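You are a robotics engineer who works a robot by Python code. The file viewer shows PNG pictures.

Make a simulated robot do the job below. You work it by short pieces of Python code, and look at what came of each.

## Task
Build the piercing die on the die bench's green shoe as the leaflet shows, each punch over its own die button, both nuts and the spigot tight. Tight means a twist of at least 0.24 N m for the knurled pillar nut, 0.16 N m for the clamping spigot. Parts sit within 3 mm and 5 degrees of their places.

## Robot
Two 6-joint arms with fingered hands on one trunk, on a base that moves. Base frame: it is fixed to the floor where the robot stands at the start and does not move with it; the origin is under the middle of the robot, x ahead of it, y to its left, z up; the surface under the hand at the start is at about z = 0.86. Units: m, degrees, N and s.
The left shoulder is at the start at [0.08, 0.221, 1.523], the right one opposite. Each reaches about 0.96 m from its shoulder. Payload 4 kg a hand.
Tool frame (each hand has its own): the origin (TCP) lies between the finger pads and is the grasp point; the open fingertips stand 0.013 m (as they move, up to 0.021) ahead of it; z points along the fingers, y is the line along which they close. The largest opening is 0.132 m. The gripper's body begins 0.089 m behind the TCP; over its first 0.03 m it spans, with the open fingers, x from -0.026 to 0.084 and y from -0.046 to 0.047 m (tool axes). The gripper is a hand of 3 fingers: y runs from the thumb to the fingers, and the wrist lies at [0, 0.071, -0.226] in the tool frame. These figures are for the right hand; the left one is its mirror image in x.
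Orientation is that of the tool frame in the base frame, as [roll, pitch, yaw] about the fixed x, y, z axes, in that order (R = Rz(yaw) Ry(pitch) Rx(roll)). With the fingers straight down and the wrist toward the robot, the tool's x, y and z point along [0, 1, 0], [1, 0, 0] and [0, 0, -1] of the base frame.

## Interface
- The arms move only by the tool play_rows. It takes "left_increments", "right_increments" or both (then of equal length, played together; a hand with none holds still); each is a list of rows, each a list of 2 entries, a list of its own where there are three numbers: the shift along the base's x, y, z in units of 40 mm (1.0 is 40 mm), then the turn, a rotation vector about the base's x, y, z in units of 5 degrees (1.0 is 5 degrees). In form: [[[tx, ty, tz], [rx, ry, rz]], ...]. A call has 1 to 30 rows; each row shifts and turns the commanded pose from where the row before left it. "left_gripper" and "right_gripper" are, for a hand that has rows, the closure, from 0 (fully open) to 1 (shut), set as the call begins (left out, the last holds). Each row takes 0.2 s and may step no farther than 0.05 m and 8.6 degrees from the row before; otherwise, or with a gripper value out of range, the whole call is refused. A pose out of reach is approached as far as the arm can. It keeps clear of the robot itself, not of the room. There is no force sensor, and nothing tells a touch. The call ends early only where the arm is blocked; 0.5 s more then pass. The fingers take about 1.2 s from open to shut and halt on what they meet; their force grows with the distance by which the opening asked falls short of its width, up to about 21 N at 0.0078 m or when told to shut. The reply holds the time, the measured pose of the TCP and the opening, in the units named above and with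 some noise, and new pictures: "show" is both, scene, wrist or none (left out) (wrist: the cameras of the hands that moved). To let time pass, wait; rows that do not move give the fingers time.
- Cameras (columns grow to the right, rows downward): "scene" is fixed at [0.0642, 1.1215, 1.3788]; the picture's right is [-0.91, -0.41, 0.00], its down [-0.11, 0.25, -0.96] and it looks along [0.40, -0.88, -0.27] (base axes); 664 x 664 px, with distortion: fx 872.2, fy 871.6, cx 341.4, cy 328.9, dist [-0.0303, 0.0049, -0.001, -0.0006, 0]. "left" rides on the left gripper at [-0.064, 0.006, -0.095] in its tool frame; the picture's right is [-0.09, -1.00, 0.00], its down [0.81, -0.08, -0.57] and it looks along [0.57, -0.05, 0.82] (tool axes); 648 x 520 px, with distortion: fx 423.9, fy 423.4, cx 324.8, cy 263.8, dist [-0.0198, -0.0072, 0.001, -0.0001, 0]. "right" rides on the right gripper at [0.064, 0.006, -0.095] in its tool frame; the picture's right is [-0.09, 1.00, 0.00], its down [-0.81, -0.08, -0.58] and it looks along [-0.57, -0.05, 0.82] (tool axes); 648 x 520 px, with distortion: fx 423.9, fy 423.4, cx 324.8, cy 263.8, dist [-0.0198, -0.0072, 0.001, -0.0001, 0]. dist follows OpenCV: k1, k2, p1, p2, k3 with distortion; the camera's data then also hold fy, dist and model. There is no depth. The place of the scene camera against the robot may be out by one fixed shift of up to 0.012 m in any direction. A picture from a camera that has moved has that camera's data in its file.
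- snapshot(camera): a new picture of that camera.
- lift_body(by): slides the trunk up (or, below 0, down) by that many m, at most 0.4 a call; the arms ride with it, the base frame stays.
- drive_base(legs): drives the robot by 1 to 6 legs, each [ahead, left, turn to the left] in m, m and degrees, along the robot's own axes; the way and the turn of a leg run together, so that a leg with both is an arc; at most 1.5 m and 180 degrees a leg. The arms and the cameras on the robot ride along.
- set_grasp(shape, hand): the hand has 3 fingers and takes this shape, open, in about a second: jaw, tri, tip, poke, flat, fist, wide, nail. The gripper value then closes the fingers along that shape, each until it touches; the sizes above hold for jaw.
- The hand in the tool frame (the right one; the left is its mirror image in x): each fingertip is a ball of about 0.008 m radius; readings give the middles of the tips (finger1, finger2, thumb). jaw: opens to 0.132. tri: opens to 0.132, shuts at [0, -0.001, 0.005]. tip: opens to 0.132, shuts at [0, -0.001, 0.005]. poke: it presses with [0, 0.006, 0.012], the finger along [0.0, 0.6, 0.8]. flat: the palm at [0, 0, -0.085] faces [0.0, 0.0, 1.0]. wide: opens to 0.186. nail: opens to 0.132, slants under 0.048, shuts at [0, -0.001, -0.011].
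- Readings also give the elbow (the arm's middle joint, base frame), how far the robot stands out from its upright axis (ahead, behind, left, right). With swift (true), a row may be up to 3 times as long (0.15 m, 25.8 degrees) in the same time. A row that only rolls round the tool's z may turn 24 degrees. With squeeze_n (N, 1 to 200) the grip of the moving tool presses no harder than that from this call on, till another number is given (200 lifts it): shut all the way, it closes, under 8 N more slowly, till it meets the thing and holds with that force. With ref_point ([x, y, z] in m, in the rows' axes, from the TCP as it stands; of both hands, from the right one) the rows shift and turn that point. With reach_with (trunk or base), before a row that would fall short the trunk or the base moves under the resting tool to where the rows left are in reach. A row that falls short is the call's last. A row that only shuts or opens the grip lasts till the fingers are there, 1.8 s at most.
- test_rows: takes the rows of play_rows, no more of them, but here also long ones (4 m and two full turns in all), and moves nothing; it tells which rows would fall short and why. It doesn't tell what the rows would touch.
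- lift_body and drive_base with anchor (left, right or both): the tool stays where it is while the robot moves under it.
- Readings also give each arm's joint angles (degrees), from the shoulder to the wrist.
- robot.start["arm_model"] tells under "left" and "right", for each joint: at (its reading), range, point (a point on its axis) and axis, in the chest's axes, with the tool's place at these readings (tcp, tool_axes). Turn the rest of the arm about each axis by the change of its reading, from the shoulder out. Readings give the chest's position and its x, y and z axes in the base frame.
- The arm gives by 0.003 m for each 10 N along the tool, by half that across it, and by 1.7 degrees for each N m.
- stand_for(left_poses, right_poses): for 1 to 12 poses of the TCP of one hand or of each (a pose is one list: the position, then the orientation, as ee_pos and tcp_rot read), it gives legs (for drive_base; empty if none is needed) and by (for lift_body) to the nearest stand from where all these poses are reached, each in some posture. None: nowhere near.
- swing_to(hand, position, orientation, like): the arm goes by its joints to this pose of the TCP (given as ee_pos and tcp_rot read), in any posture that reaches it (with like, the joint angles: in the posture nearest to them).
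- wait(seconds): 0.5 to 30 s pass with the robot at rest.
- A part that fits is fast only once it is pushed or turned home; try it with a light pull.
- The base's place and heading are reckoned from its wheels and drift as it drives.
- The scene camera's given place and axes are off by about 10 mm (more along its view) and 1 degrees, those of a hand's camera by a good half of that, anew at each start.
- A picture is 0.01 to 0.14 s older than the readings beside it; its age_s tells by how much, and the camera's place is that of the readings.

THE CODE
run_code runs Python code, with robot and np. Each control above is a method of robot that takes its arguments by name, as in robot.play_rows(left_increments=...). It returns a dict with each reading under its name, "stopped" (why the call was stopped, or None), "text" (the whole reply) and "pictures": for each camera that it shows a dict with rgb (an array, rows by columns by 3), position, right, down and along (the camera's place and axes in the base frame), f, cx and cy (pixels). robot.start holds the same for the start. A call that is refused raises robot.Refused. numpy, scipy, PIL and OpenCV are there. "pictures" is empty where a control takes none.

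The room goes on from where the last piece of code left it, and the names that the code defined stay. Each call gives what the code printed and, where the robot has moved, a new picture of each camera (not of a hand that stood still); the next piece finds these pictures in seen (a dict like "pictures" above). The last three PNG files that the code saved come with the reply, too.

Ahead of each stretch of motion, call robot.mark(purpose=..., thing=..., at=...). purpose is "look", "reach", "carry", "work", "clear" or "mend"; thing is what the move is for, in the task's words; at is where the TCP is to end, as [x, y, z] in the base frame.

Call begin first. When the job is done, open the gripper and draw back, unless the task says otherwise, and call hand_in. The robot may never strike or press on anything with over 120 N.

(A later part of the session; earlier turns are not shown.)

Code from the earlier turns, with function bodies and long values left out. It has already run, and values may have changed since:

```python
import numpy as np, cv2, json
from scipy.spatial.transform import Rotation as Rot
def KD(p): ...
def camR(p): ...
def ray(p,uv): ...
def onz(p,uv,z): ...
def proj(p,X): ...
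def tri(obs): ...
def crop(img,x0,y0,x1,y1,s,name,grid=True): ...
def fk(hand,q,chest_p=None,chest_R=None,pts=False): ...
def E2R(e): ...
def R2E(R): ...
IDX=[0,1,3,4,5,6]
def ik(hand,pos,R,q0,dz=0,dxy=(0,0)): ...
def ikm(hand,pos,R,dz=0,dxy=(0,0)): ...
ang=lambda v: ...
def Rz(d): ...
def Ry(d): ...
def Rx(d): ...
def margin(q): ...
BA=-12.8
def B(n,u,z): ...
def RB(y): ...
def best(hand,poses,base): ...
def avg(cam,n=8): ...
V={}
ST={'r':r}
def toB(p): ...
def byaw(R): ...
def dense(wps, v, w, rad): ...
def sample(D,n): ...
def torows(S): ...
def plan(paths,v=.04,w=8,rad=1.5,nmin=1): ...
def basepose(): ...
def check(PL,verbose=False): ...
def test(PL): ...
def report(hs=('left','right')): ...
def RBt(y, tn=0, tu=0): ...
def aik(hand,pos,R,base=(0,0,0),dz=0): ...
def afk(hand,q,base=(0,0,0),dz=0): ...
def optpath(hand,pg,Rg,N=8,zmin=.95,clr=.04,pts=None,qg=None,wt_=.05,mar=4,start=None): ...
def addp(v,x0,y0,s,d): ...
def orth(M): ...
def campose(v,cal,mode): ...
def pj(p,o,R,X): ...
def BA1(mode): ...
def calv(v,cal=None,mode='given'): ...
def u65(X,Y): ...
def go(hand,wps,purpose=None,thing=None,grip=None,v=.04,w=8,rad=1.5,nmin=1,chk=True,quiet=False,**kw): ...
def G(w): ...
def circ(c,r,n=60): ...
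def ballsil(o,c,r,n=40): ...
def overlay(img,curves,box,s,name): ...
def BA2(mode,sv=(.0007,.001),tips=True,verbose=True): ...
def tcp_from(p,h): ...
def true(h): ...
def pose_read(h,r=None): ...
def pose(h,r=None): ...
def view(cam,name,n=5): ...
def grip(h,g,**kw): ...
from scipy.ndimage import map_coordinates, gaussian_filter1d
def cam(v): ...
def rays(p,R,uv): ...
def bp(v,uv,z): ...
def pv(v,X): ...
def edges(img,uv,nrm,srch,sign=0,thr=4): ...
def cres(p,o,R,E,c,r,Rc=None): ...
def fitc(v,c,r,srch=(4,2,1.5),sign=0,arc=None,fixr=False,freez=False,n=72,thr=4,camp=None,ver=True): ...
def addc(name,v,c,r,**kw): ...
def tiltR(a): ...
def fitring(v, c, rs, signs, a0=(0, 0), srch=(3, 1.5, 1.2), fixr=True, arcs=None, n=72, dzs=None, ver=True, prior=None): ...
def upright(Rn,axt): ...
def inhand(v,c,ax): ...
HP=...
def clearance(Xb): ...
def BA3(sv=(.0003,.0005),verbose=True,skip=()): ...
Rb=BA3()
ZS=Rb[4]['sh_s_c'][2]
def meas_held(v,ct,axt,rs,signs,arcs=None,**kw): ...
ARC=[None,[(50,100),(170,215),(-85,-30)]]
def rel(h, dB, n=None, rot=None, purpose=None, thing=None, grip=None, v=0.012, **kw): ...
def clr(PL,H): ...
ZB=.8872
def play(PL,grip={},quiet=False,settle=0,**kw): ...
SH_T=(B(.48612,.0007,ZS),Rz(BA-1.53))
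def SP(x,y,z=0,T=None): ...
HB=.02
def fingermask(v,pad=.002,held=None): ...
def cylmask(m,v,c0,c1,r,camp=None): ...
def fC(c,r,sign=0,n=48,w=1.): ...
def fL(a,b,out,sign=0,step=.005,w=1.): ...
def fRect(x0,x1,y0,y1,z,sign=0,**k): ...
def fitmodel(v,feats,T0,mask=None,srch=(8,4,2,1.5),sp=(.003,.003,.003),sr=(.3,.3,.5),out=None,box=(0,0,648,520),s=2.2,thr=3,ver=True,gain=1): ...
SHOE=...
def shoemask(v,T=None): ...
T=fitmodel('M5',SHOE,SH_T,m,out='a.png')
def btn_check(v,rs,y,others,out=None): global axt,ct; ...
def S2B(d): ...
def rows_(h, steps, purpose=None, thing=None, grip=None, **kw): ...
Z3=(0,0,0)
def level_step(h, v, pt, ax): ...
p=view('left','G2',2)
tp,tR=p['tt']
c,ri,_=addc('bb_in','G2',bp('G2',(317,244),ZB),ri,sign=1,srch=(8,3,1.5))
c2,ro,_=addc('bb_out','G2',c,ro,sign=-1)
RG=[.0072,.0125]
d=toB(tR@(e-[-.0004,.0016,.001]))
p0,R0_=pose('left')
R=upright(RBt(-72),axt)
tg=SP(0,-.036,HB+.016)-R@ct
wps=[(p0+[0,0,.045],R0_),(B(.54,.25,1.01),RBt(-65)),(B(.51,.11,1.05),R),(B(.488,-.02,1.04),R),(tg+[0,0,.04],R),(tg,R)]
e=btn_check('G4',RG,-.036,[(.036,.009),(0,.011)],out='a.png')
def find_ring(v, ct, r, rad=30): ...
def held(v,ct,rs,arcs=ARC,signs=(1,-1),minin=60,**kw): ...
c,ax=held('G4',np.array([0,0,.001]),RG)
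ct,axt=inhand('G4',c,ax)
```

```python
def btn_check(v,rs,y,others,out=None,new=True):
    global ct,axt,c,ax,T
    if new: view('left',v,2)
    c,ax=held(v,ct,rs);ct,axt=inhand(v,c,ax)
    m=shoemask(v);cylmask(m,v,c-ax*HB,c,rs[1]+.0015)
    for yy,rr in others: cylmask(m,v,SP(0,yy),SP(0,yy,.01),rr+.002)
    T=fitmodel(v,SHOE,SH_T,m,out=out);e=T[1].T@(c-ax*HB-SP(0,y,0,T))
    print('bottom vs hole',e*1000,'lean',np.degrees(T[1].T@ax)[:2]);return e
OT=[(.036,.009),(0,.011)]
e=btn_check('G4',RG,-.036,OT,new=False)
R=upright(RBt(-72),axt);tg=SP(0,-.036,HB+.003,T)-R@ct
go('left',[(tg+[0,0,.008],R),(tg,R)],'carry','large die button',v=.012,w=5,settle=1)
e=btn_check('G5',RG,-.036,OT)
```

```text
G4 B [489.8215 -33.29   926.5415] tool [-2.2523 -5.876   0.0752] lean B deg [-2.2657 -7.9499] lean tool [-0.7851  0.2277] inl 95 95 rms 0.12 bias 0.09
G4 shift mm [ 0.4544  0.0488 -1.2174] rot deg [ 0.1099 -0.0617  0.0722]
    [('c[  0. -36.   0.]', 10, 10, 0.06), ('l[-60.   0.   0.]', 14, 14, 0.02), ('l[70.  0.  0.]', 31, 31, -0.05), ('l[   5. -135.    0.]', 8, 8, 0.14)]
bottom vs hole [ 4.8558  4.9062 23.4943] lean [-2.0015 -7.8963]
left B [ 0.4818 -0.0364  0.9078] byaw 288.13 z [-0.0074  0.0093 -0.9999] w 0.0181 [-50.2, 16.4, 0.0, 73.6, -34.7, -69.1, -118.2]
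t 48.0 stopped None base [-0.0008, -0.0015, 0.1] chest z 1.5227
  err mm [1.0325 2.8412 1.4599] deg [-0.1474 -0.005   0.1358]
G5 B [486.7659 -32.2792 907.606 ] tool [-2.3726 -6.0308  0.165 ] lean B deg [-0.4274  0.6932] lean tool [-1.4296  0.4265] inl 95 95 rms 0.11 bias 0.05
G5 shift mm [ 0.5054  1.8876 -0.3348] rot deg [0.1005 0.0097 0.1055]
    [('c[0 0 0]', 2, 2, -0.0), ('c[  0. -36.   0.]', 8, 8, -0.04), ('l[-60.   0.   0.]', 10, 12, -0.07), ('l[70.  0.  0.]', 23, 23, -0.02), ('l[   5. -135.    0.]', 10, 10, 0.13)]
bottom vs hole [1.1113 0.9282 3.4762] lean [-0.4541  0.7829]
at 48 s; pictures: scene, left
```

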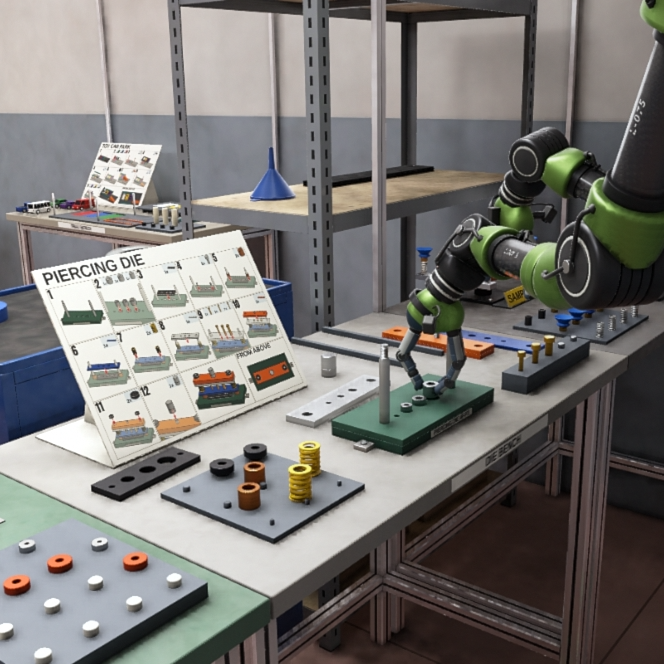

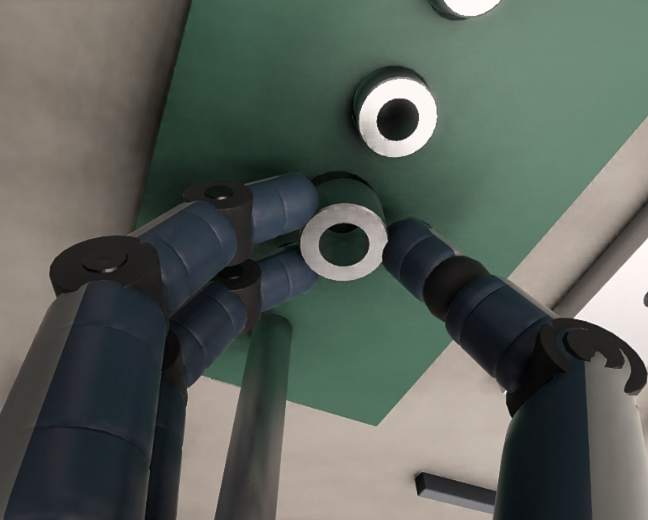

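```python
rows_('left',[(S2B([-e[0],-e[1],-.001]),Z3),(Z3,Z3),((0,0,-.002),Z3),((0,0,-.003),Z3),((0,0,-.002),Z3)],'carry','large die button')
e=btn_check('G6',RG,-.036,OT)
if e[2]<-.002 and np.hypot(*e[:2])<.001:
    robot.mark(purpose='clear',thing='large die button',at=list(map(float,pose_read('left')[0])))
    grip('left',G(.05))
    view('left','G7',2);c,ax,_=fitring('G7',bp('G7',pv('G7',SP(0,-.036,.01,T))[0],ZS+.01),RG,[1,-1],srch=(6,3,1.5,1.2))
    print('top over shoe',c[2]-T[0][2])
```

```text
cmd [-1.1357 -0.8982 -8.    ] moved [-0.5629 -0.2304 -8.7   ] now [480.321  -38.7485 899.9   ] w 0.0185 t 49.6 None
G6 B [485.2141 -34.7867 899.5966] tool [-2.2199 -5.7966  0.1197] lean B deg [-1.0334  0.2284] lean tool [-1.2234  1.1682] inl 93 93 rms 0.12 bias 0.05
G6 shift mm [0.9671 0.3135 0.6144] rot deg [ 0.2294 -0.0708  0.2209]
    [('c[  0. -36.   0.]', 2, 2, 0.13), ('l[-60.   0.   0.]', 10, 11, 0.02), ('l[70.  0.  0.]', 21, 21, -0.06), ('l[   5. -135.    0.]', 11, 11, 0.13)]
bottom vs hole [-0.7075  0.0988 -5.3982] lean [-0.9671  0.434 ]
w 0.05 [[-0.0124, 0.0333, 0.0062], [0.0118, 0.0324, 0.0065], [-0.0003, -0.0351, 0.0039]] None 50.9
G7 B [485.7722 -34.6562 895.498 ] tool [-2.0485 -6.1579  4.4238] lean B deg [ 0.0947 -0.4223] lean tool [-0.2461  0.2973] inl 135 135 rms 0.12 bias 0.04
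top over shoe 0.010355309403287327
at 51 s; pictures: scene, left
```

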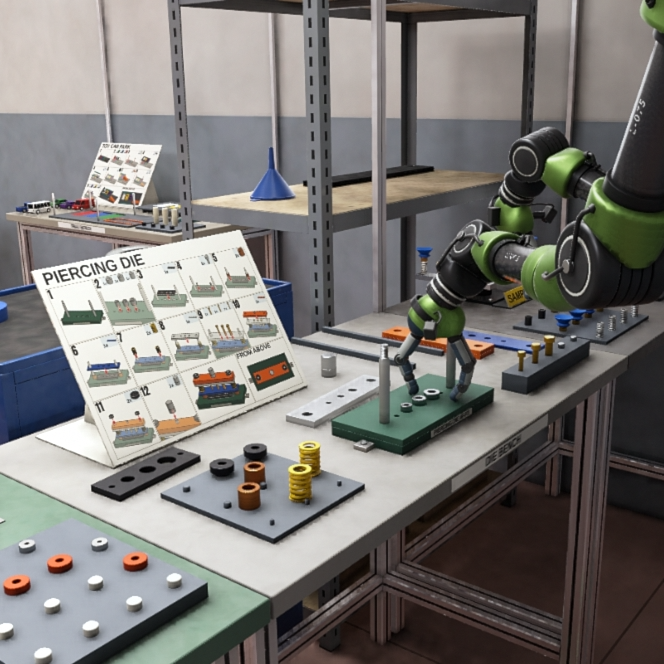

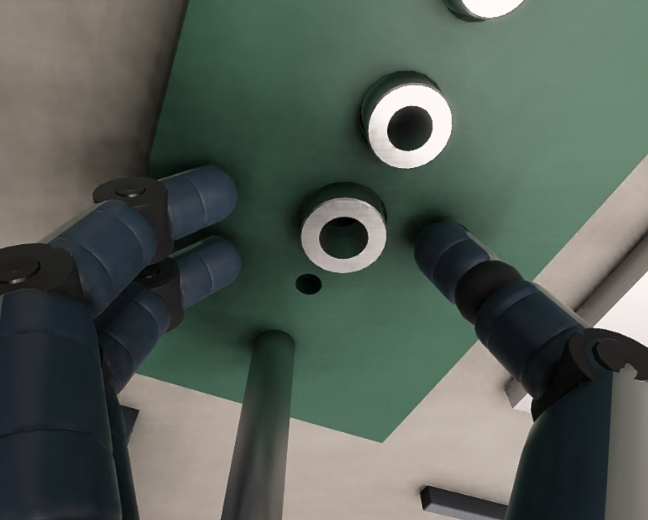

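```python
for k in('lf_cL','lf_bl','lf_11','lf_nut','lf_br','lf_g','lf_cR'): print(k,toB(Rb[3][k]))
print('bench edge',toB(bp('R1',[(560,5),(603,135)],.86)),toB(bp('L2',[(101,10),(57,225)],.86)))
a=np.array([[561,131],[600,118],[645,101]]);
for u,hd,n in((.27,-25,0),(.30,-30,0),(.30,-30,.015),(.33,-35,0),(.33,-40,0),(.36,-45,0)):
    b=B(n,u,0);base=(b[0],b[1],hd)
    out=[]
    for p,y in((B(.68,.387,.8735),-88.2),(B(.68,.387,.98),-88.2),(B(.486,-.004,.897),-91.5),(B(.486,-.004,1.04),-91.5)):
        q=aik('left',p,RBt(y),base,0);out.append(None if q is None else np.round(q[IDX]).astype(int).tolist())
    print(u,hd,n,out)
crop(view('scene','S2')['rgb'],370,280,500,430,8,'a.png')
```

```text
lf_cL [0.7335 0.4046 0.865 ]
lf_bl [0.7368 0.3954 0.8708]
lf_11 [0.7845 0.3971 0.9422]
lf_nut [0.7668 0.3767 0.9227]
lf_br [ 0.7269 -0.006   0.8707]
lf_g [0.7344 0.0069 0.8844]
lf_cR [ 0.7239 -0.0157  0.8637]
bench edge [[ 0.3317 -0.2272  0.86  ]
 [ 0.3338 -0.1399  0.86  ]] [[0.3448 0.2987 0.86  ]
 [0.3435 0.1911 0.86  ]]
0.27 -25 0 [[2, 18, 66, -11, -45, -164], [2, 17, 85, -8, -63, -167], [-46, 30, 52, -37, -63, -111], [-46, 28, 78, -33, -83, -126]]
0.3 -30 0 [[5, 16, 69, -12, -47, -160], [5, 15, 88, -10, -64, -165], [-44, 31, 49, -38, -63, -108], [-44, 30, 76, -34, -84, -123]]
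0.3 -30 0.015 [[4, 13, 73, -13, -48, -160], [4, 13, 91, -10, -65, -164], [-45, 30, 52, -38, -65, -108], [-45, 28, 78, -34, -85, -123]]
0.33 -35 0 [[7, 14, 72, -14, -48, -157], [7, 13, 90, -12, -66, -162], [-41, 33, 46, -39, -64, -105], [-41, 31, 74, -35, -84, -121]]
0.33 -40 0 [[14, 11, 76, -13, -49, -160], [14, 11, 94, -11, -66, -164], [-37, 28, 54, -38, -67, -107], [-37, 28, 79, -35, -86, -122]]
0.36 -45 0 [[17, 9, 78, -15, -50, -157], [17, 9, 96, -12, -67, -162], [-33, 30, 51, -39, -67, -105], [-33, 29, 77, -35, -87, -120]]
at 51 s; pictures: a.png
```

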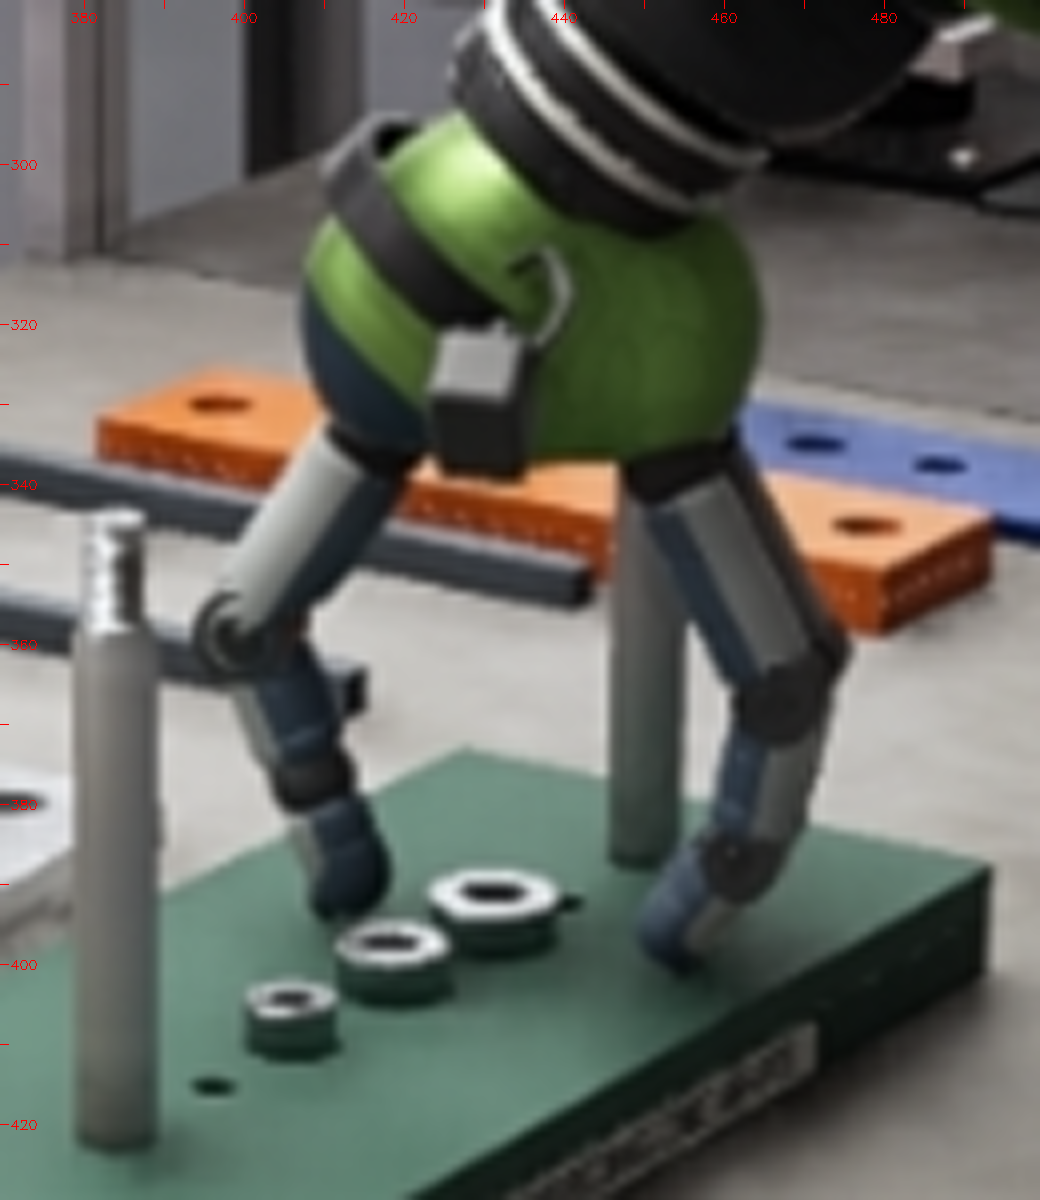

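```python
dB=np.array([.005,.30,0]);Pb=Rz(30)@(np.array([.672,.387,0])-dB);Pb[2]=.965;print(Pb)
p0,R0_=pose('left');R=RBt(-88.2+30)
wps=[(p0+B(0,.004,.07),RBt(-72)),(B(.485,-.015,1.04),RBt(-68)),(B(.50,.13,1.05),RBt(-62)),(B(.53,.30,1.0),R),(B(*Pb),R)]
HPw=np.array([[.012,.04,.008],[-.012,.04,.008],[0,-.04,.008],[0,-.046,-.016],[0,-.061,-.045],[.012,.061,-.045],[-.012,.061,-.045],[-.07,.006,-.092],[-.08,.006,-.10],[0,-.04,-.1],[-.025,-.025,-.11]])
clr(plan({'left':wps},rad=1.0),HPw)
go('left',wps,'reach','retainer plate',rad=1.0,grip=G(.064))
d=B(*dB);leg=Rz(15)@d/.9886
robot.mark(purpose='reach',thing='retainer plate',at=list(map(float,B(.672,.387,.965))))
r=robot.drive_base(legs=[[float(leg[0]),float(leg[1]),-30.]]);ST['r']=r;print(d);report()
p=view('left','K1',3);crop(p['rgb'],0,0,648,520,2.2,'a.png')
```

```text
[0.5341 0.4088 0.965 ]
[0.041, 0.042, 0.044, 0.047, 0.057, 0.063, 0.037, 0.033, 0.03, 0.043, 0.072, 0.107, 0.144, 0.182, 0.193, 0.187, 0.184]
left B [0.5331 0.4091 0.9656] byaw 301.62 z [-0.0011  0.0039 -1.    ] w 0.0636 [4.6, 12.8, 0.0, 88.3, -10.5, -62.2, -164.2]
t 54.6 stopped None base [-0.0008, -0.0015, 0.1] chest z 1.5218
  err mm [-1.0199  0.2781  0.5586] deg [ 0.2319  0.0108 -0.177 ]
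[0.0713 0.2914 0.    ]
left B [0.6703 0.395  0.9668] byaw 271.66 z [-0.0007  0.0054 -1.    ] w 0.0636 [4.6, 12.7, 0.0, 88.2, -10.4, -62.2, -164.2]
right B [ 0.276  -0.1518  1.0315] byaw 210.16 z [-0.0003  0.0042 -1.    ] w 0.1317 [19.0, -13.4, 0.0, 128.5, -15.2, -77.9, -158.2]
t 56.9 stopped None base [0.0711, 0.2978, -30.1] chest z 1.5232
at 57 s; pictures: scene, right, left, a.png
```

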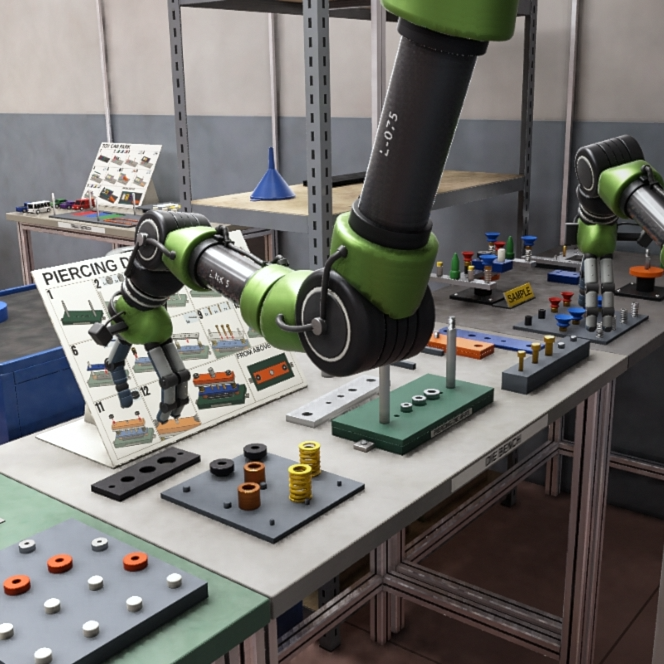

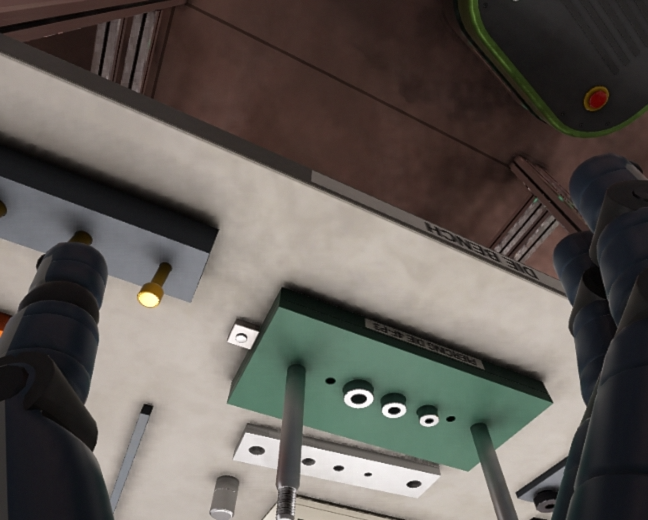

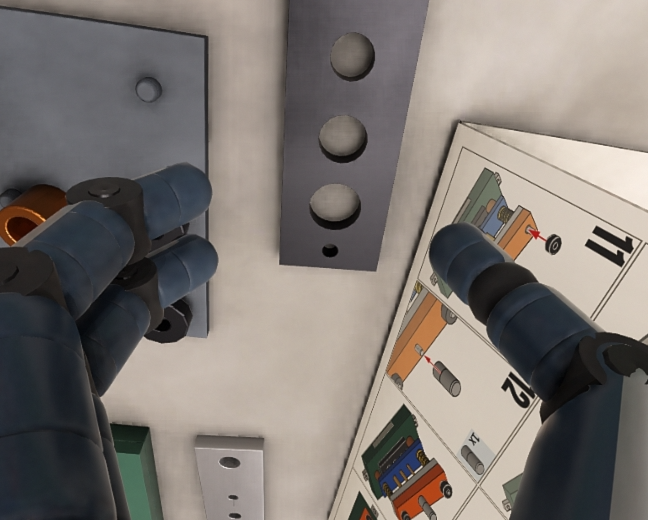

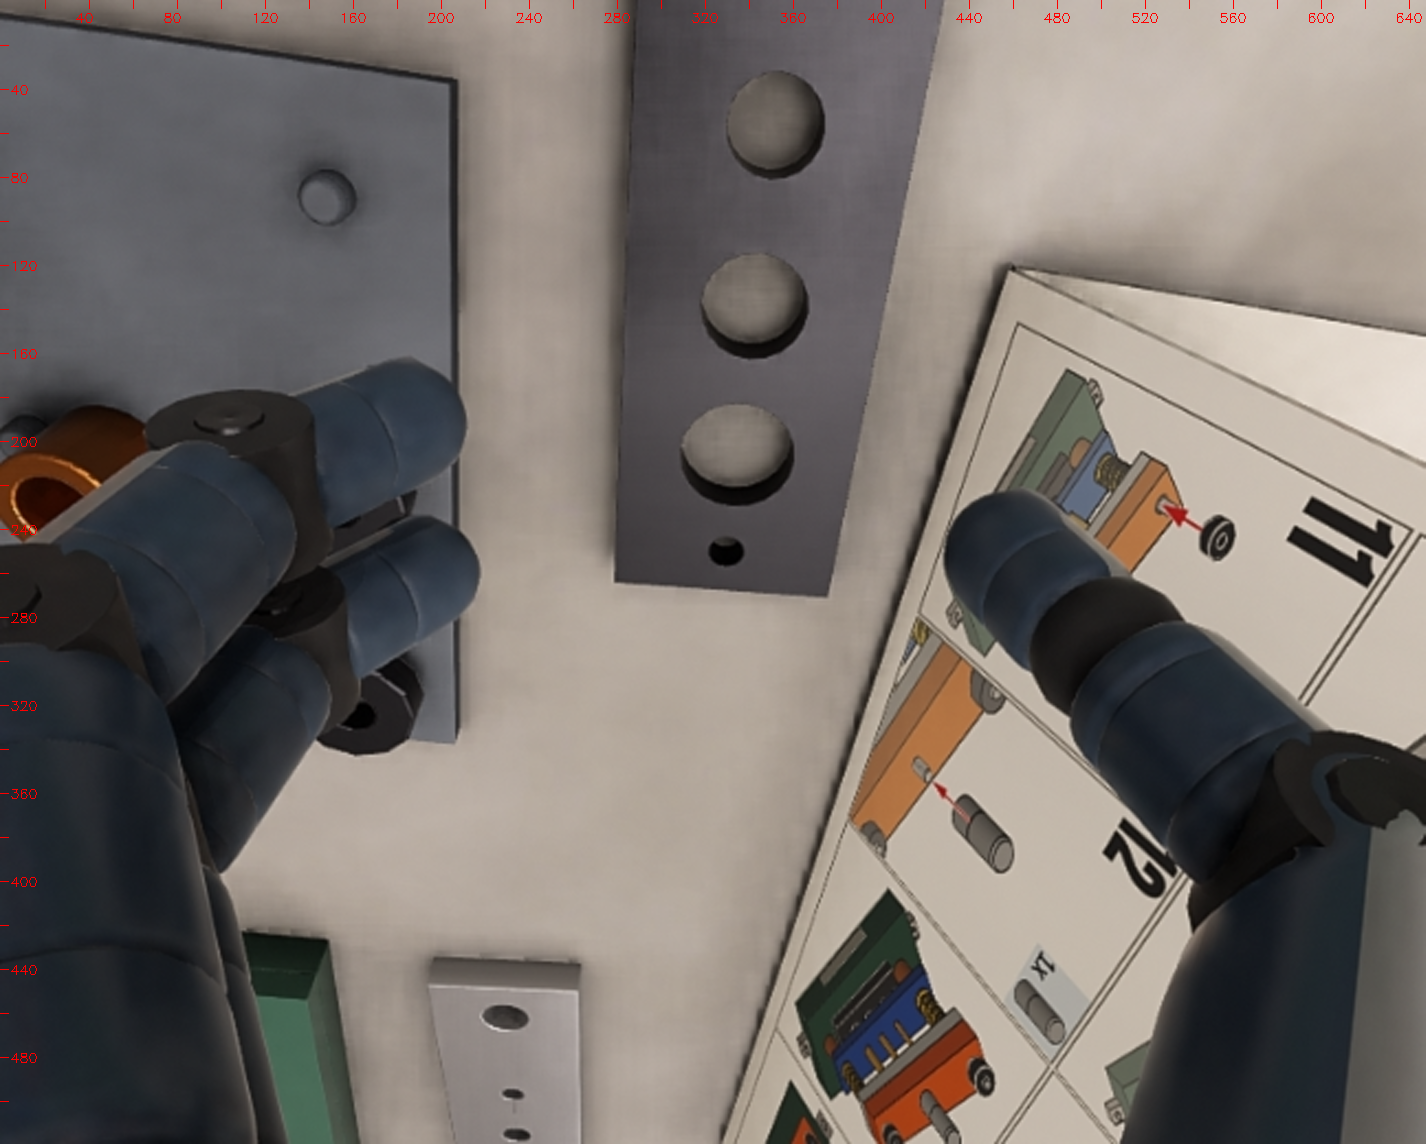

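```python
HOLES=((.063,.00457),(.036,.0096),(0,.0116),(-.036,.0136),(-.063,.00457))
BLK=[fC([0,y,0],r,0) for y,r in HOLES]+fRect(-.027,.027,-.075,.075,0,0)
c1,_,_=fitc('K1',bp('K1',(343,138.5),.8697),.0116,sign=0,srch=(4,2,1.2))
BT=fitmodel('K1',BLK,(c1,Rz(BA+1.84)),fingermask('K1'),sr=(.3,.3,2),out='a.png')
print('plate',toB(BT[0]),np.degrees(np.arctan2(BT[1][1,0],BT[1][0,0]))-BA,BT[1][:,2])
for y,r_ in HOLES[1:4]:
    for th in(.008,.010):
        cc=BT[0]+BT[1]@[0,y,-th];E=fitc('K1',BT[0]+BT[1]@[0,y,-.009],r_,sign=-1,srch=(2.5,1.5),arc=[(50,130)],fixr=True,ver=False)[2]
        print(y,th,cres(V['K1'],*cam('K1'),E,cc,r_).mean().round(2),end=' | ')
view('right','KR1',3)
def BUT(): return [fC([0,y,.010],ri,1,n=32) for y,ri in((.036,.0042),(0,.0057),(-.036,.0072))]
SHOE2=[fC([0,y,0],.00457,0,n=24) for y in(.063,-.063)]+fRect(-.0597,.0695,-.1348,.1348,0,0,w=.5)
c1=bp('KR1',(393.5,410),ZS+.01)-[0,0,.01];print('\n',toB(c1))
T=fitmodel('KR1',SHOE2+BUT(),(c1,SH_T[1]),shoemask('KR1',(c1,SH_T[1])),sr=(.3,.3,2),srch=(4,2,1.5),out='b.png',box=(200,260,600,520),s=3.5)
print('shoe',toB(T[0]),np.degrees(np.arctan2(T[1][1,0],T[1][0,0]))-BA)
```

```text
K1 B [679.9876 396.4524 869.7   ] dia 23.16 n 69/72 rms 0.25
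K1 shift mm [-0.0611  0.1602  0.4429] rot deg [-0.0209  0.0878  0.0427]
    [('c[ 0. 36.  0.]', 45, 48, 0.05), ('c[0 0 0]', 47, 48, 0.05), ('c[  0. -36.   0.]', 46, 48, 0.17), ('c[  0. -63.   0.]', 47, 48, 0.2), ('l[-27.   0.   0.]', 3, 26, -0.93), ('l[  0. -75.   0.]', 10, 10, -0.08)]
plate [0.6799 0.3966 0.8701] 1.8826913991155134 [0.0016 0.0001 1.    ]
0.036 0.008 -1.0 | 0.036 0.01 -0.17 | 0 0.008 -1.31 | 0 0.01 0.0 | -0.036 0.008 -1.51 | -0.036 0.01 0.13 | 
 [0.4854 0.0059 0.8845]
KR1 shift mm [-0.1904  0.6762 -0.2573] rot deg [ 0.0127  0.0232 -0.1847]
    [('c[ 0. 63.  0.]', 24, 24, 0.3), ('c[  0. -63.   0.]', 24, 24, 0.31), ('l[-60.   0.   0.]', 53, 53, -0.14), ('l[70.  0.  0.]', 45, 48, 0.06), ('l[   5. -135.    0.]', 23, 25, -0.02), ('l[  5. 135.   0.]', 19, 19, 0.1), ('c[ 0. 36. 10.]', 32, 32, 0.39), ('c[ 0.  0. 10.]', 30, 32, 0.35), ('c[  0. -36.  10.]', 32, 32, 0.34)]
shoe [0.4852 0.0065 0.8843] -1.7147011166902235
at 57 s; pictures: a.png, b.png
```

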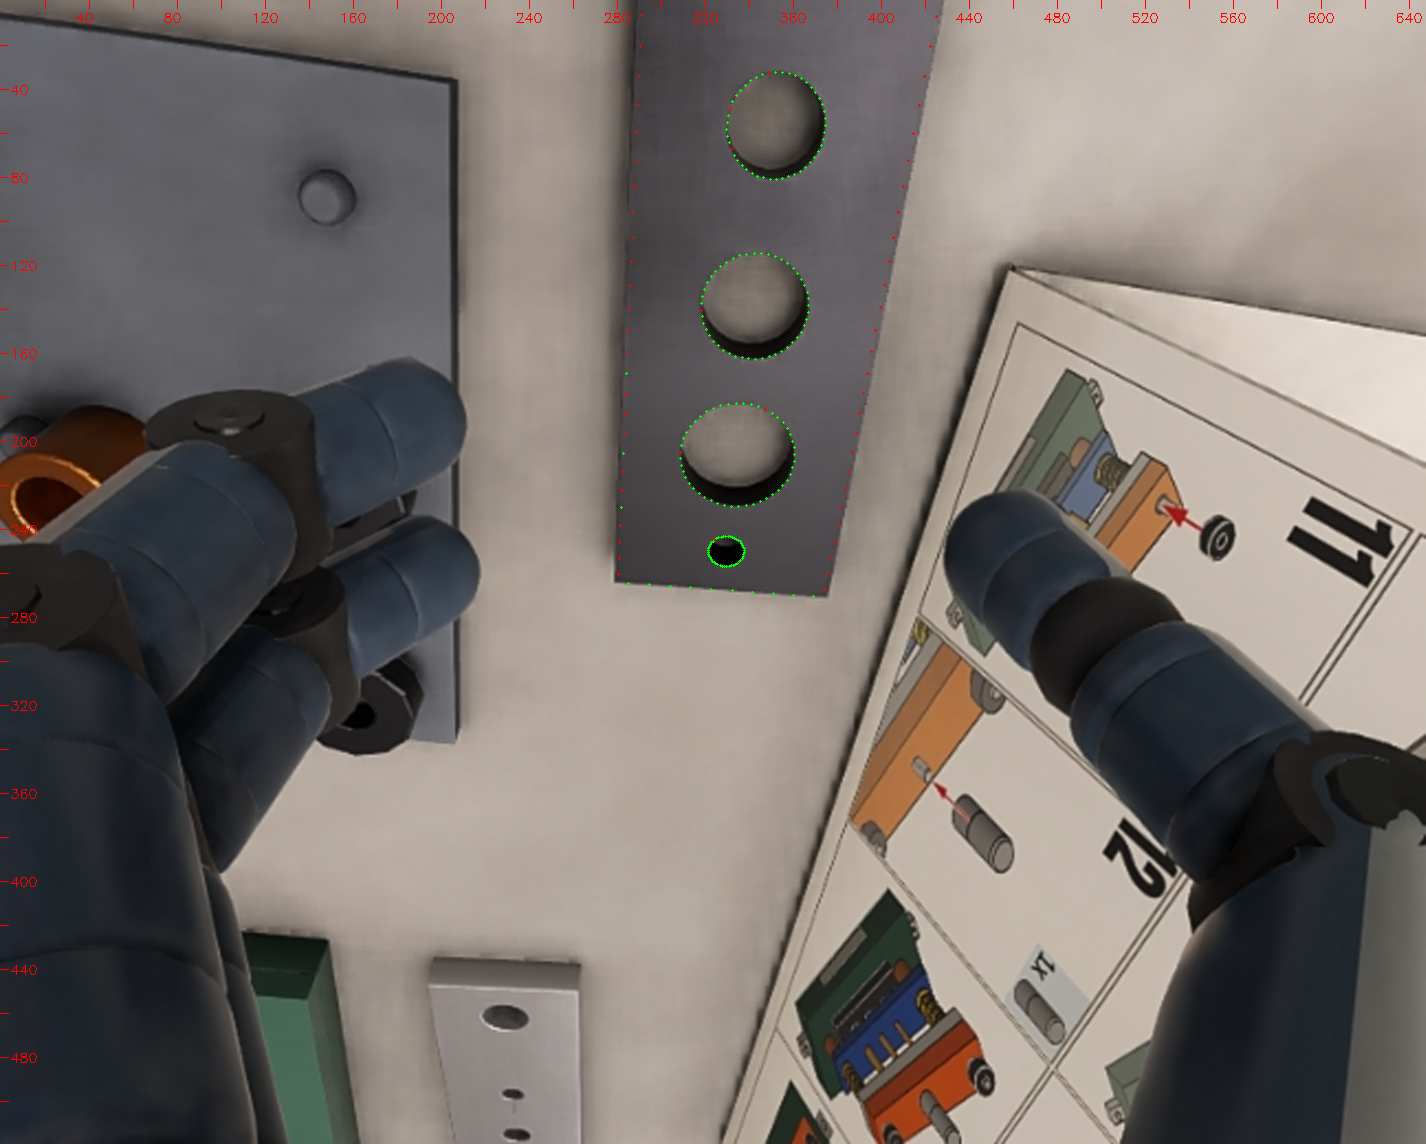

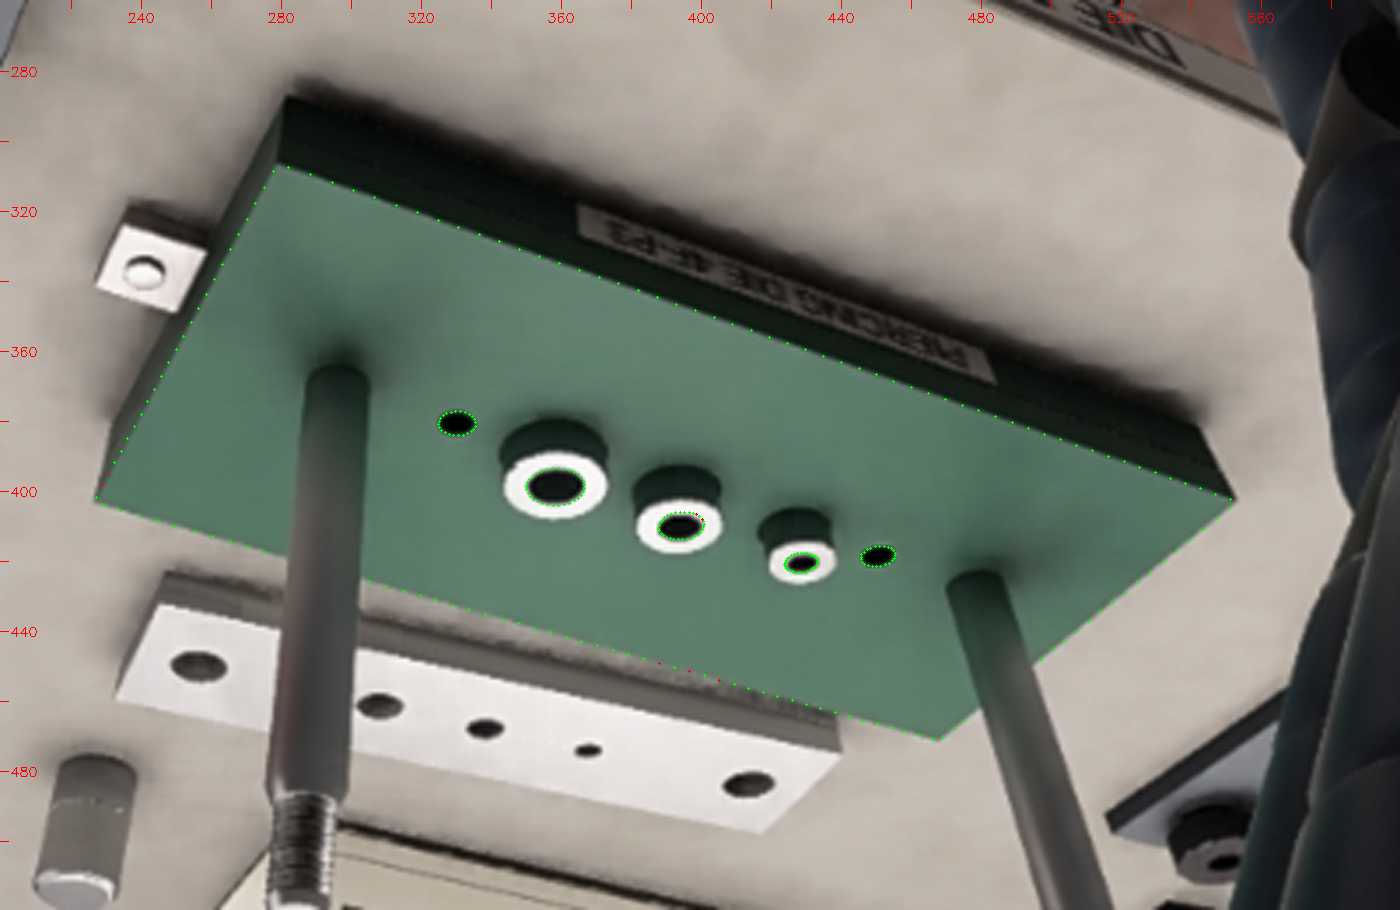

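```python
SH_T0=SH_T;SH_T=(B(.4856,.0064,ZS),Rz(BA-1.58));PIL_=[toB(SP(0,.095))[:2],toB(SP(0,-.095))[:2]]
BLK=[fC([0,y,0],r,0) for y,r in HOLES]+fRect(-.028,.028,-.075,.075,0,0)
def yawof(Q): return np.degrees(np.arctan2(Q[1,0],Q[0,0]))-BA
def intool(v,T):
    tp,tR=V[v]['tt'];return tR.T@(T[0]-tp),tR.T@T[1]
def fromtool(v,Tt):
    tp,tR=V[v]['tt'];return tp+tR@Tt[0],tR@Tt[1]
R=RBt(yawof(BT[1])-90);tg=BT[0]+BT[1]@[0,-.004,0]+[0,0,.018]
go('left',[(tg+[0,0,.03],R),(tg,R)],'reach','retainer plate',v=.025,settle=1)
view('left','K2',2);BT=fitmodel('K2',BLK,BT,fingermask('K2'),sr=(.3,.3,1),out='a.png')
Tt=intool('K2',BT);print(Tt[0]*1000,Tt[1],V['K2']['tips'])
```

```text
left B [0.6802 0.393  0.8862] byaw 271.61 z [ 0.0023 -0.0028 -1.    ] w 0.0636 [4.5, 14.8, 0.0, 72.3, -12.2, -48.4, -160.6]
t 59.1 stopped None base [0.0713, 0.2981, -30.1] chest z 1.5231
  err mm [ 0.1079  0.3892 -1.949 ] deg [-0.184  -0.0962 -0.2701]
K2 shift mm [ 0.1876 -0.236  -0.6394] rot deg [ 0.2065  0.0222 -0.0793]
    [('c[ 0. 36.  0.]', 42, 48, 0.05), ('c[0 0 0]', 46, 48, 0.18), ('c[  0. -36.   0.]', 45, 48, 0.21), ('c[  0. -63.   0.]', 48, 48, 0.29), ('l[-28.   0.   0.]', 26, 26, -0.13), ('l[28.  0.  0.]', 27, 27, -0.03), ('l[  0. -75.   0.]', 11, 11, -0.09)]
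[-3.4259 -0.0123 16.6824] [[-0.0033 -1.      0.0061]
 [-1.      0.0033 -0.0042]
 [ 0.0042 -0.0061 -1.    ]] [[-0.012   0.0401  0.0064]
 [ 0.0123  0.0385  0.0058]
 [-0.0008 -0.0409  0.0045]]
at 59 s; pictures: scene, left, a.png
```

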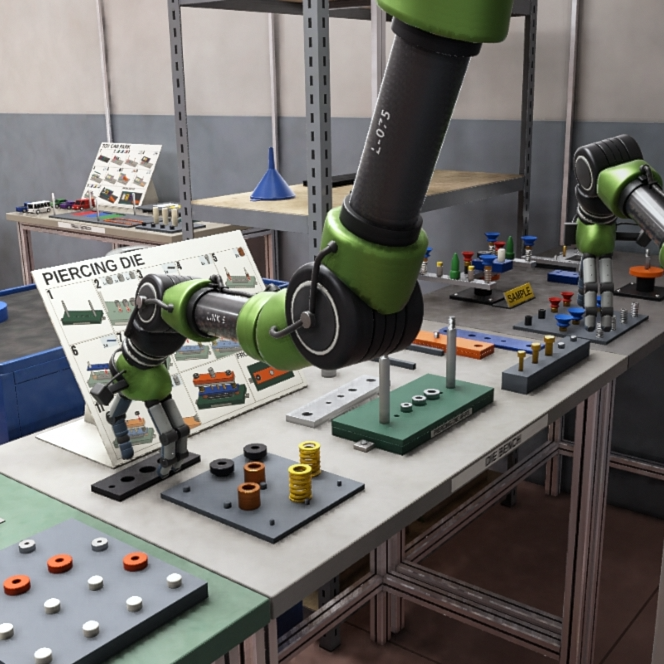

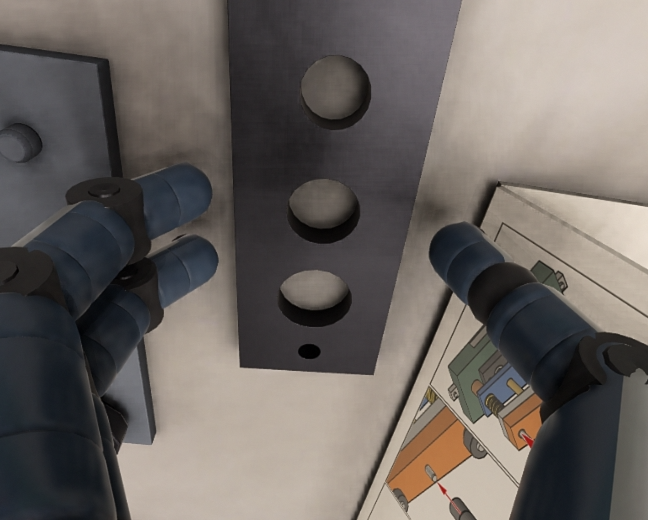

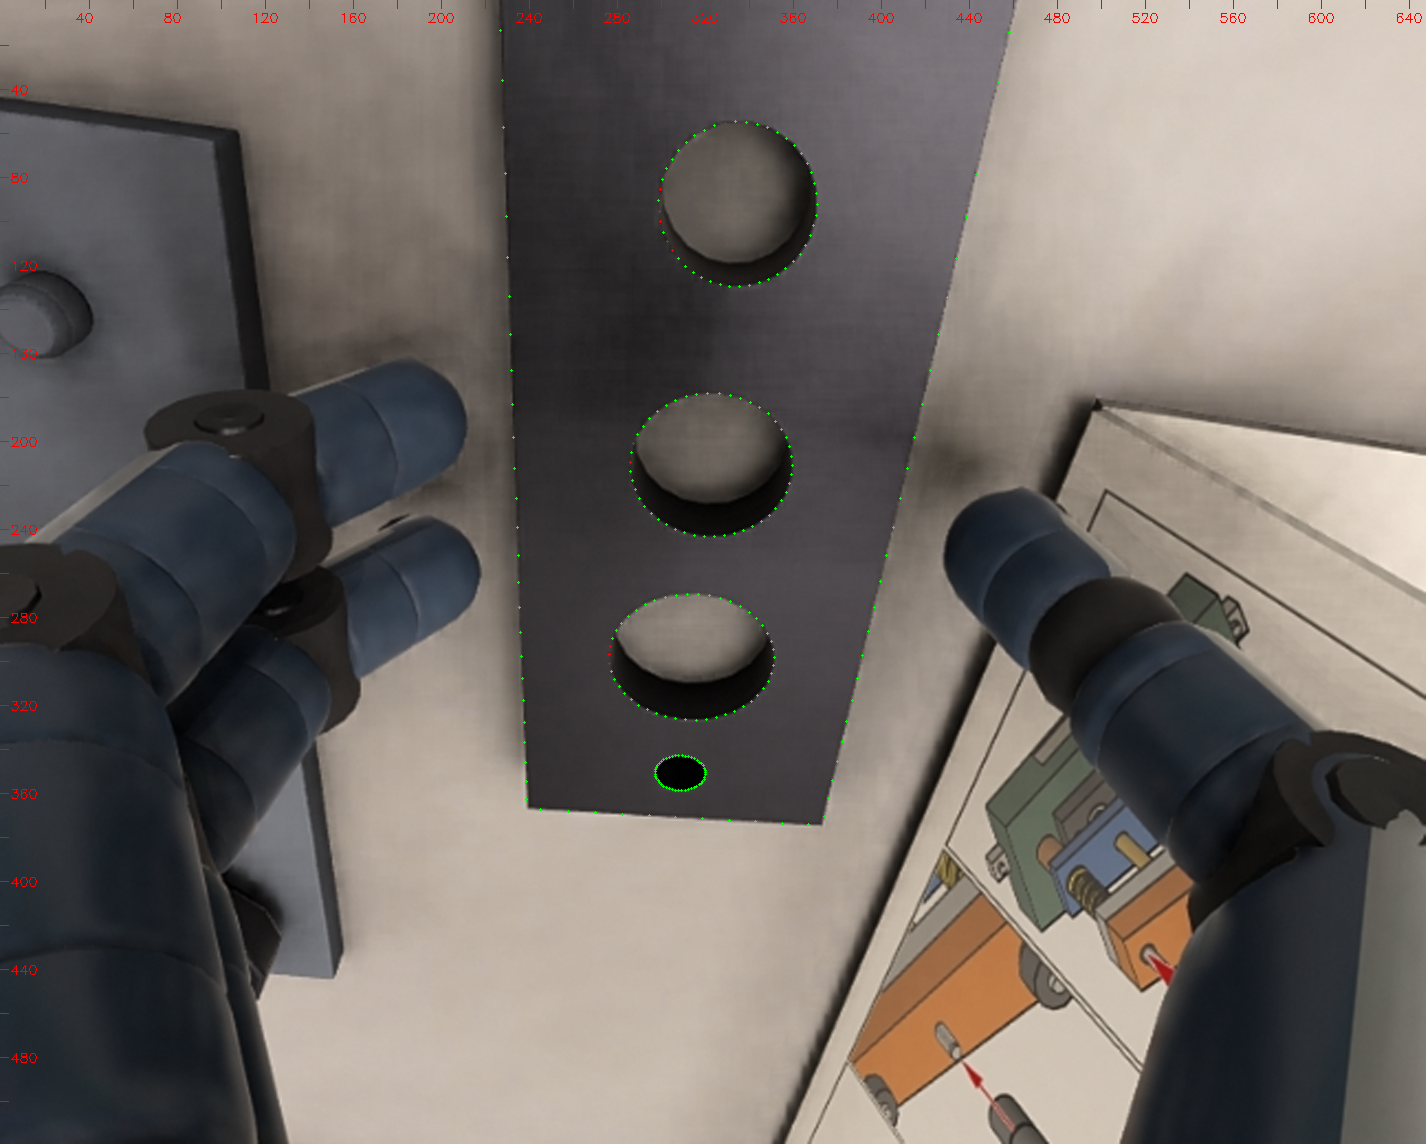

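```python
rows_('left',[((0,-.0005,-.005),(0,.6,0)),((0,0,-.005),(0,.4,0)),((0,0,-.0028),Z3),(Z3,Z3)],'reach','retainer plate')
view('left','K3',2);BT=fitmodel('K3',BLK,BT,fingermask('K3'),sr=(.3,.3,1),ver=False)
Tt=intool('K3',BT);print(Tt[0]*1000,Tt[1][:,2],V['K3']['tips'])
if .0025<Tt[0][2]<.0052 and abs(Tt[0][1])<.003:
    grip('left',1,squeeze_n=200)
    view('left','K4',2);BT=fitmodel('K4',BLK,BT,fingermask('K4'),sr=(3,3,2),out='a.png')
    Tt=intool('K4',BT);print(Tt[0]*1000,Tt[1])
```

```text
cmd [  0.   -0.5 -12.8] moved [  0.0708  -1.2145 -12.4   ] now [680.5878 393.2559 874.5   ] w 0.0636 t 60.3 None
[-3.4233 -0.6601  4.2323] [ 0.0021  0.0084 -1.    ] [[-0.012   0.0401  0.0064]
 [ 0.0123  0.0385  0.0058]
 [-0.0008 -0.0409  0.0045]]
w 0.0506 [[-0.0121, 0.0332, 0.0053], [0.0121, 0.0335, 0.0051], [-0.0002, -0.0339, 0.0039]] None 61.5
K4 shift mm [-0.0341  0.4546  0.0447] rot deg [ 0.0135  0.0226 -0.0146]
    [('c[ 0. 36.  0.]', 43, 48, 0.03), ('c[0 0 0]', 43, 48, 0.16), ('c[  0. -36.   0.]', 45, 48, 0.2), ('c[  0. -63.   0.]', 48, 48, 0.3), ('l[-28.   0.   0.]', 18, 18, -0.11), ('l[28.  0.  0.]', 23, 23, 0.01), ('l[  0. -75.   0.]', 11, 11, -0.03)]
[-4.2187 -0.3295  3.8898] [[-0.003  -1.      0.0024]
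 [-1.      0.003   0.0085]
 [-0.0085 -0.0024 -1.    ]]
at 62 s; pictures: scene, left, a.png
```

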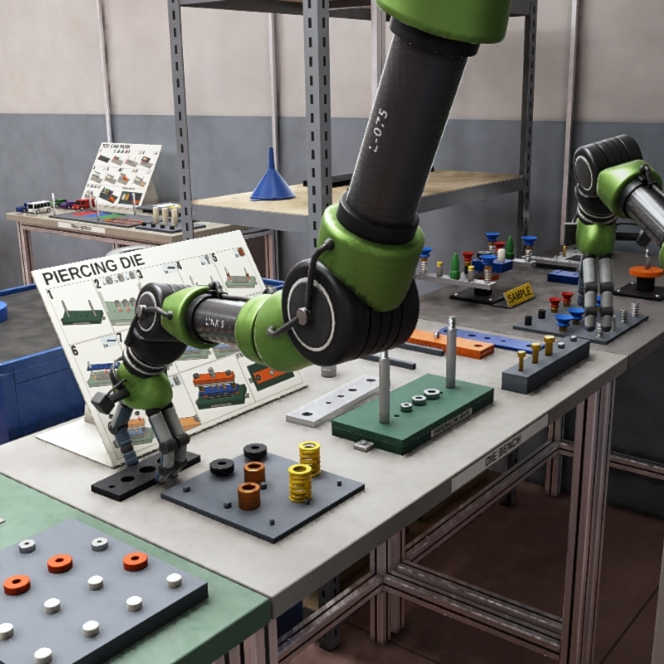

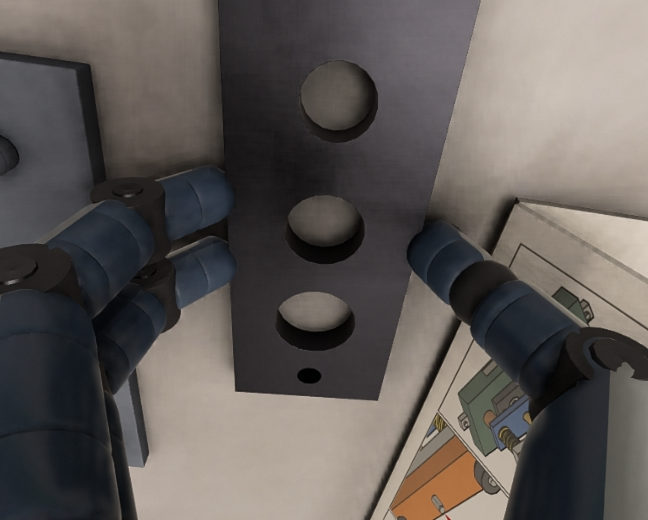

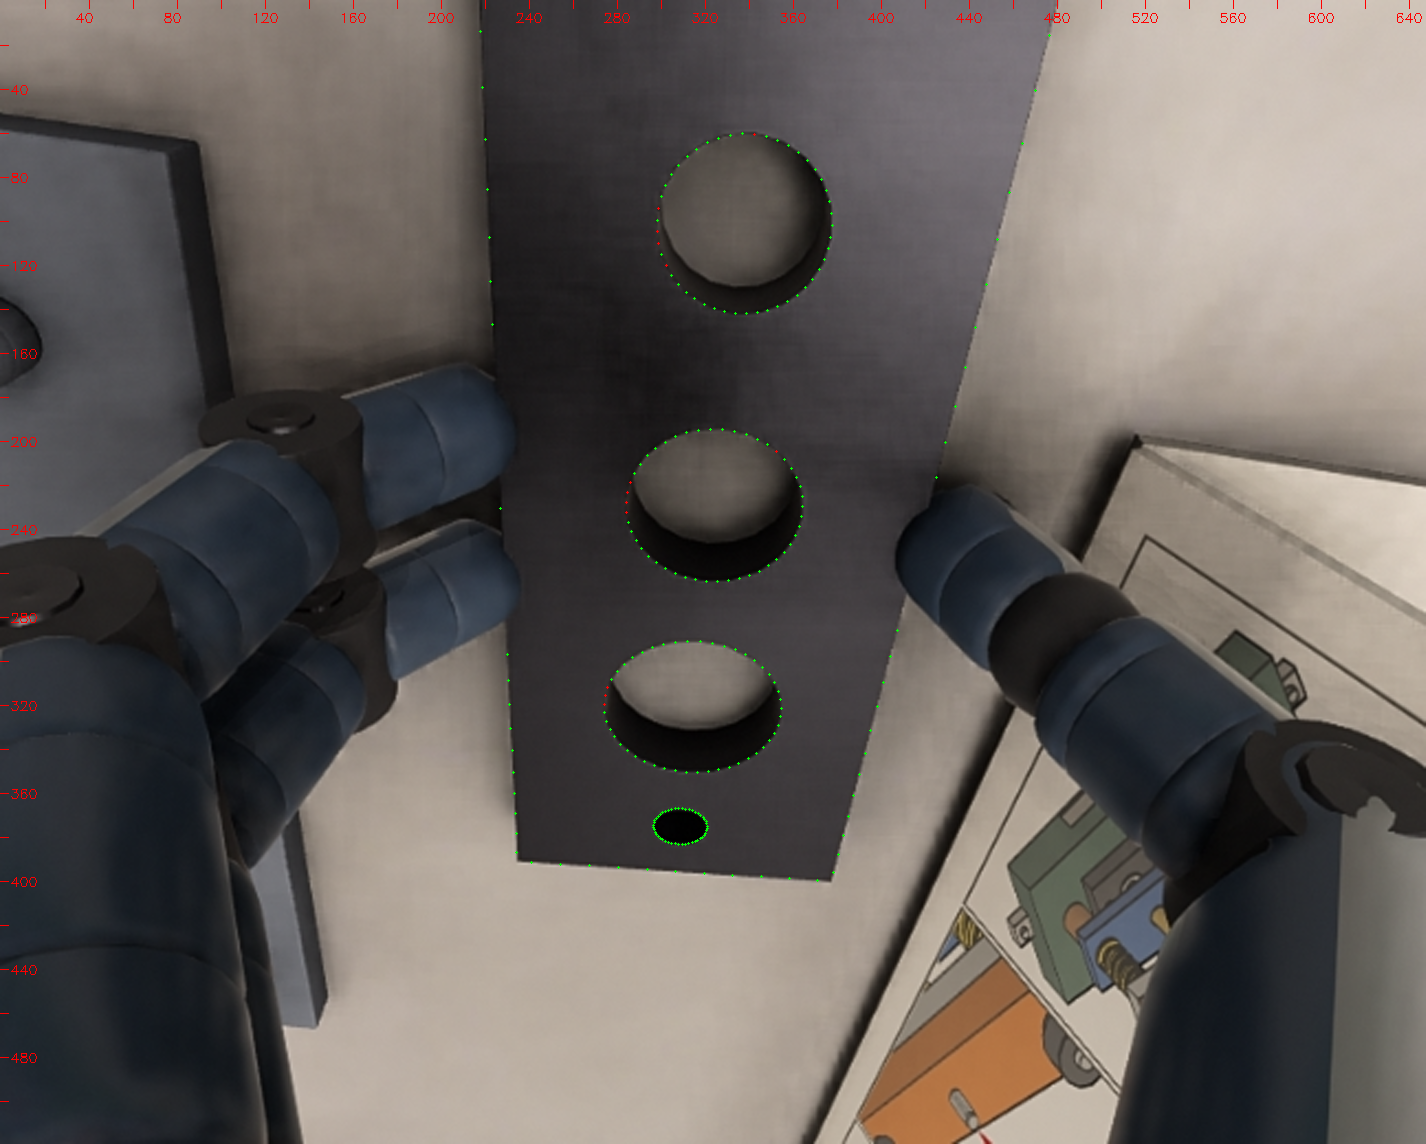

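```python
rows_('left',[((0,0,.002),Z3),((0,0,.004),Z3),((-.001,0,.007),Z3),((-.001,0,.007),Z3)],'carry','retainer plate')
def heldplate(v,feats,Tt,new=True,n=2,mask=None,**kw):
    if new: view(V[v]['hand'] if v in V else kw.pop('hand'),v,n)
    kw.pop('hand',None)
    T=fitmodel(v,feats,fromtool(v,Tt),fingermask(v) if mask is None else mask,sr=(3,3,2),**kw);Tt=intool(v,T)
    print('in tool',Tt[0]*1000,'normal tool',np.degrees(Tt[1][:2,2]),'lean B',np.degrees(toB(T[1][:,2])[:2]),'B',toB(T[0])*1000,'yaw %.2f'%yawof(T[1]));return T,Tt
BT,Tt=heldplate('K5',BLK,Tt,hand='left',out='a.png');print(ST['r']['left_fingertips'])
```

```text
cmd [-2.  0. 20.] moved [-0.0797  0.8023 20.2   ] now [680.7917 393.7124 894.4   ] w 0.0199 t 63.0 None
K5 shift mm [-0.2227  1.2775  2.2436] rot deg [ 2.9422 -0.6247 -0.8334]
    [('c[ 0. 36.  0.]', 5, 48, 0.03), ('c[0 0 0]', 1, 16, 0.02), ('c[  0. -36.   0.]', 4, 40, 1.01), ('l[28.  0.  0.]', 14, 18, -0.04)]
in tool [-5.4901 -0.0839  1.6452] normal tool [3.0765 1.1226] lean B [-0.3183 -3.0679] B [678.8586 398.5152 892.6064] yaw 1.03
[[-0.0121, 0.015, 0.0038], [0.0118, 0.0142, 0.0044], [-0.0002, -0.0111, 0.0008]]
at 63 s; pictures: scene, left, a.png
```

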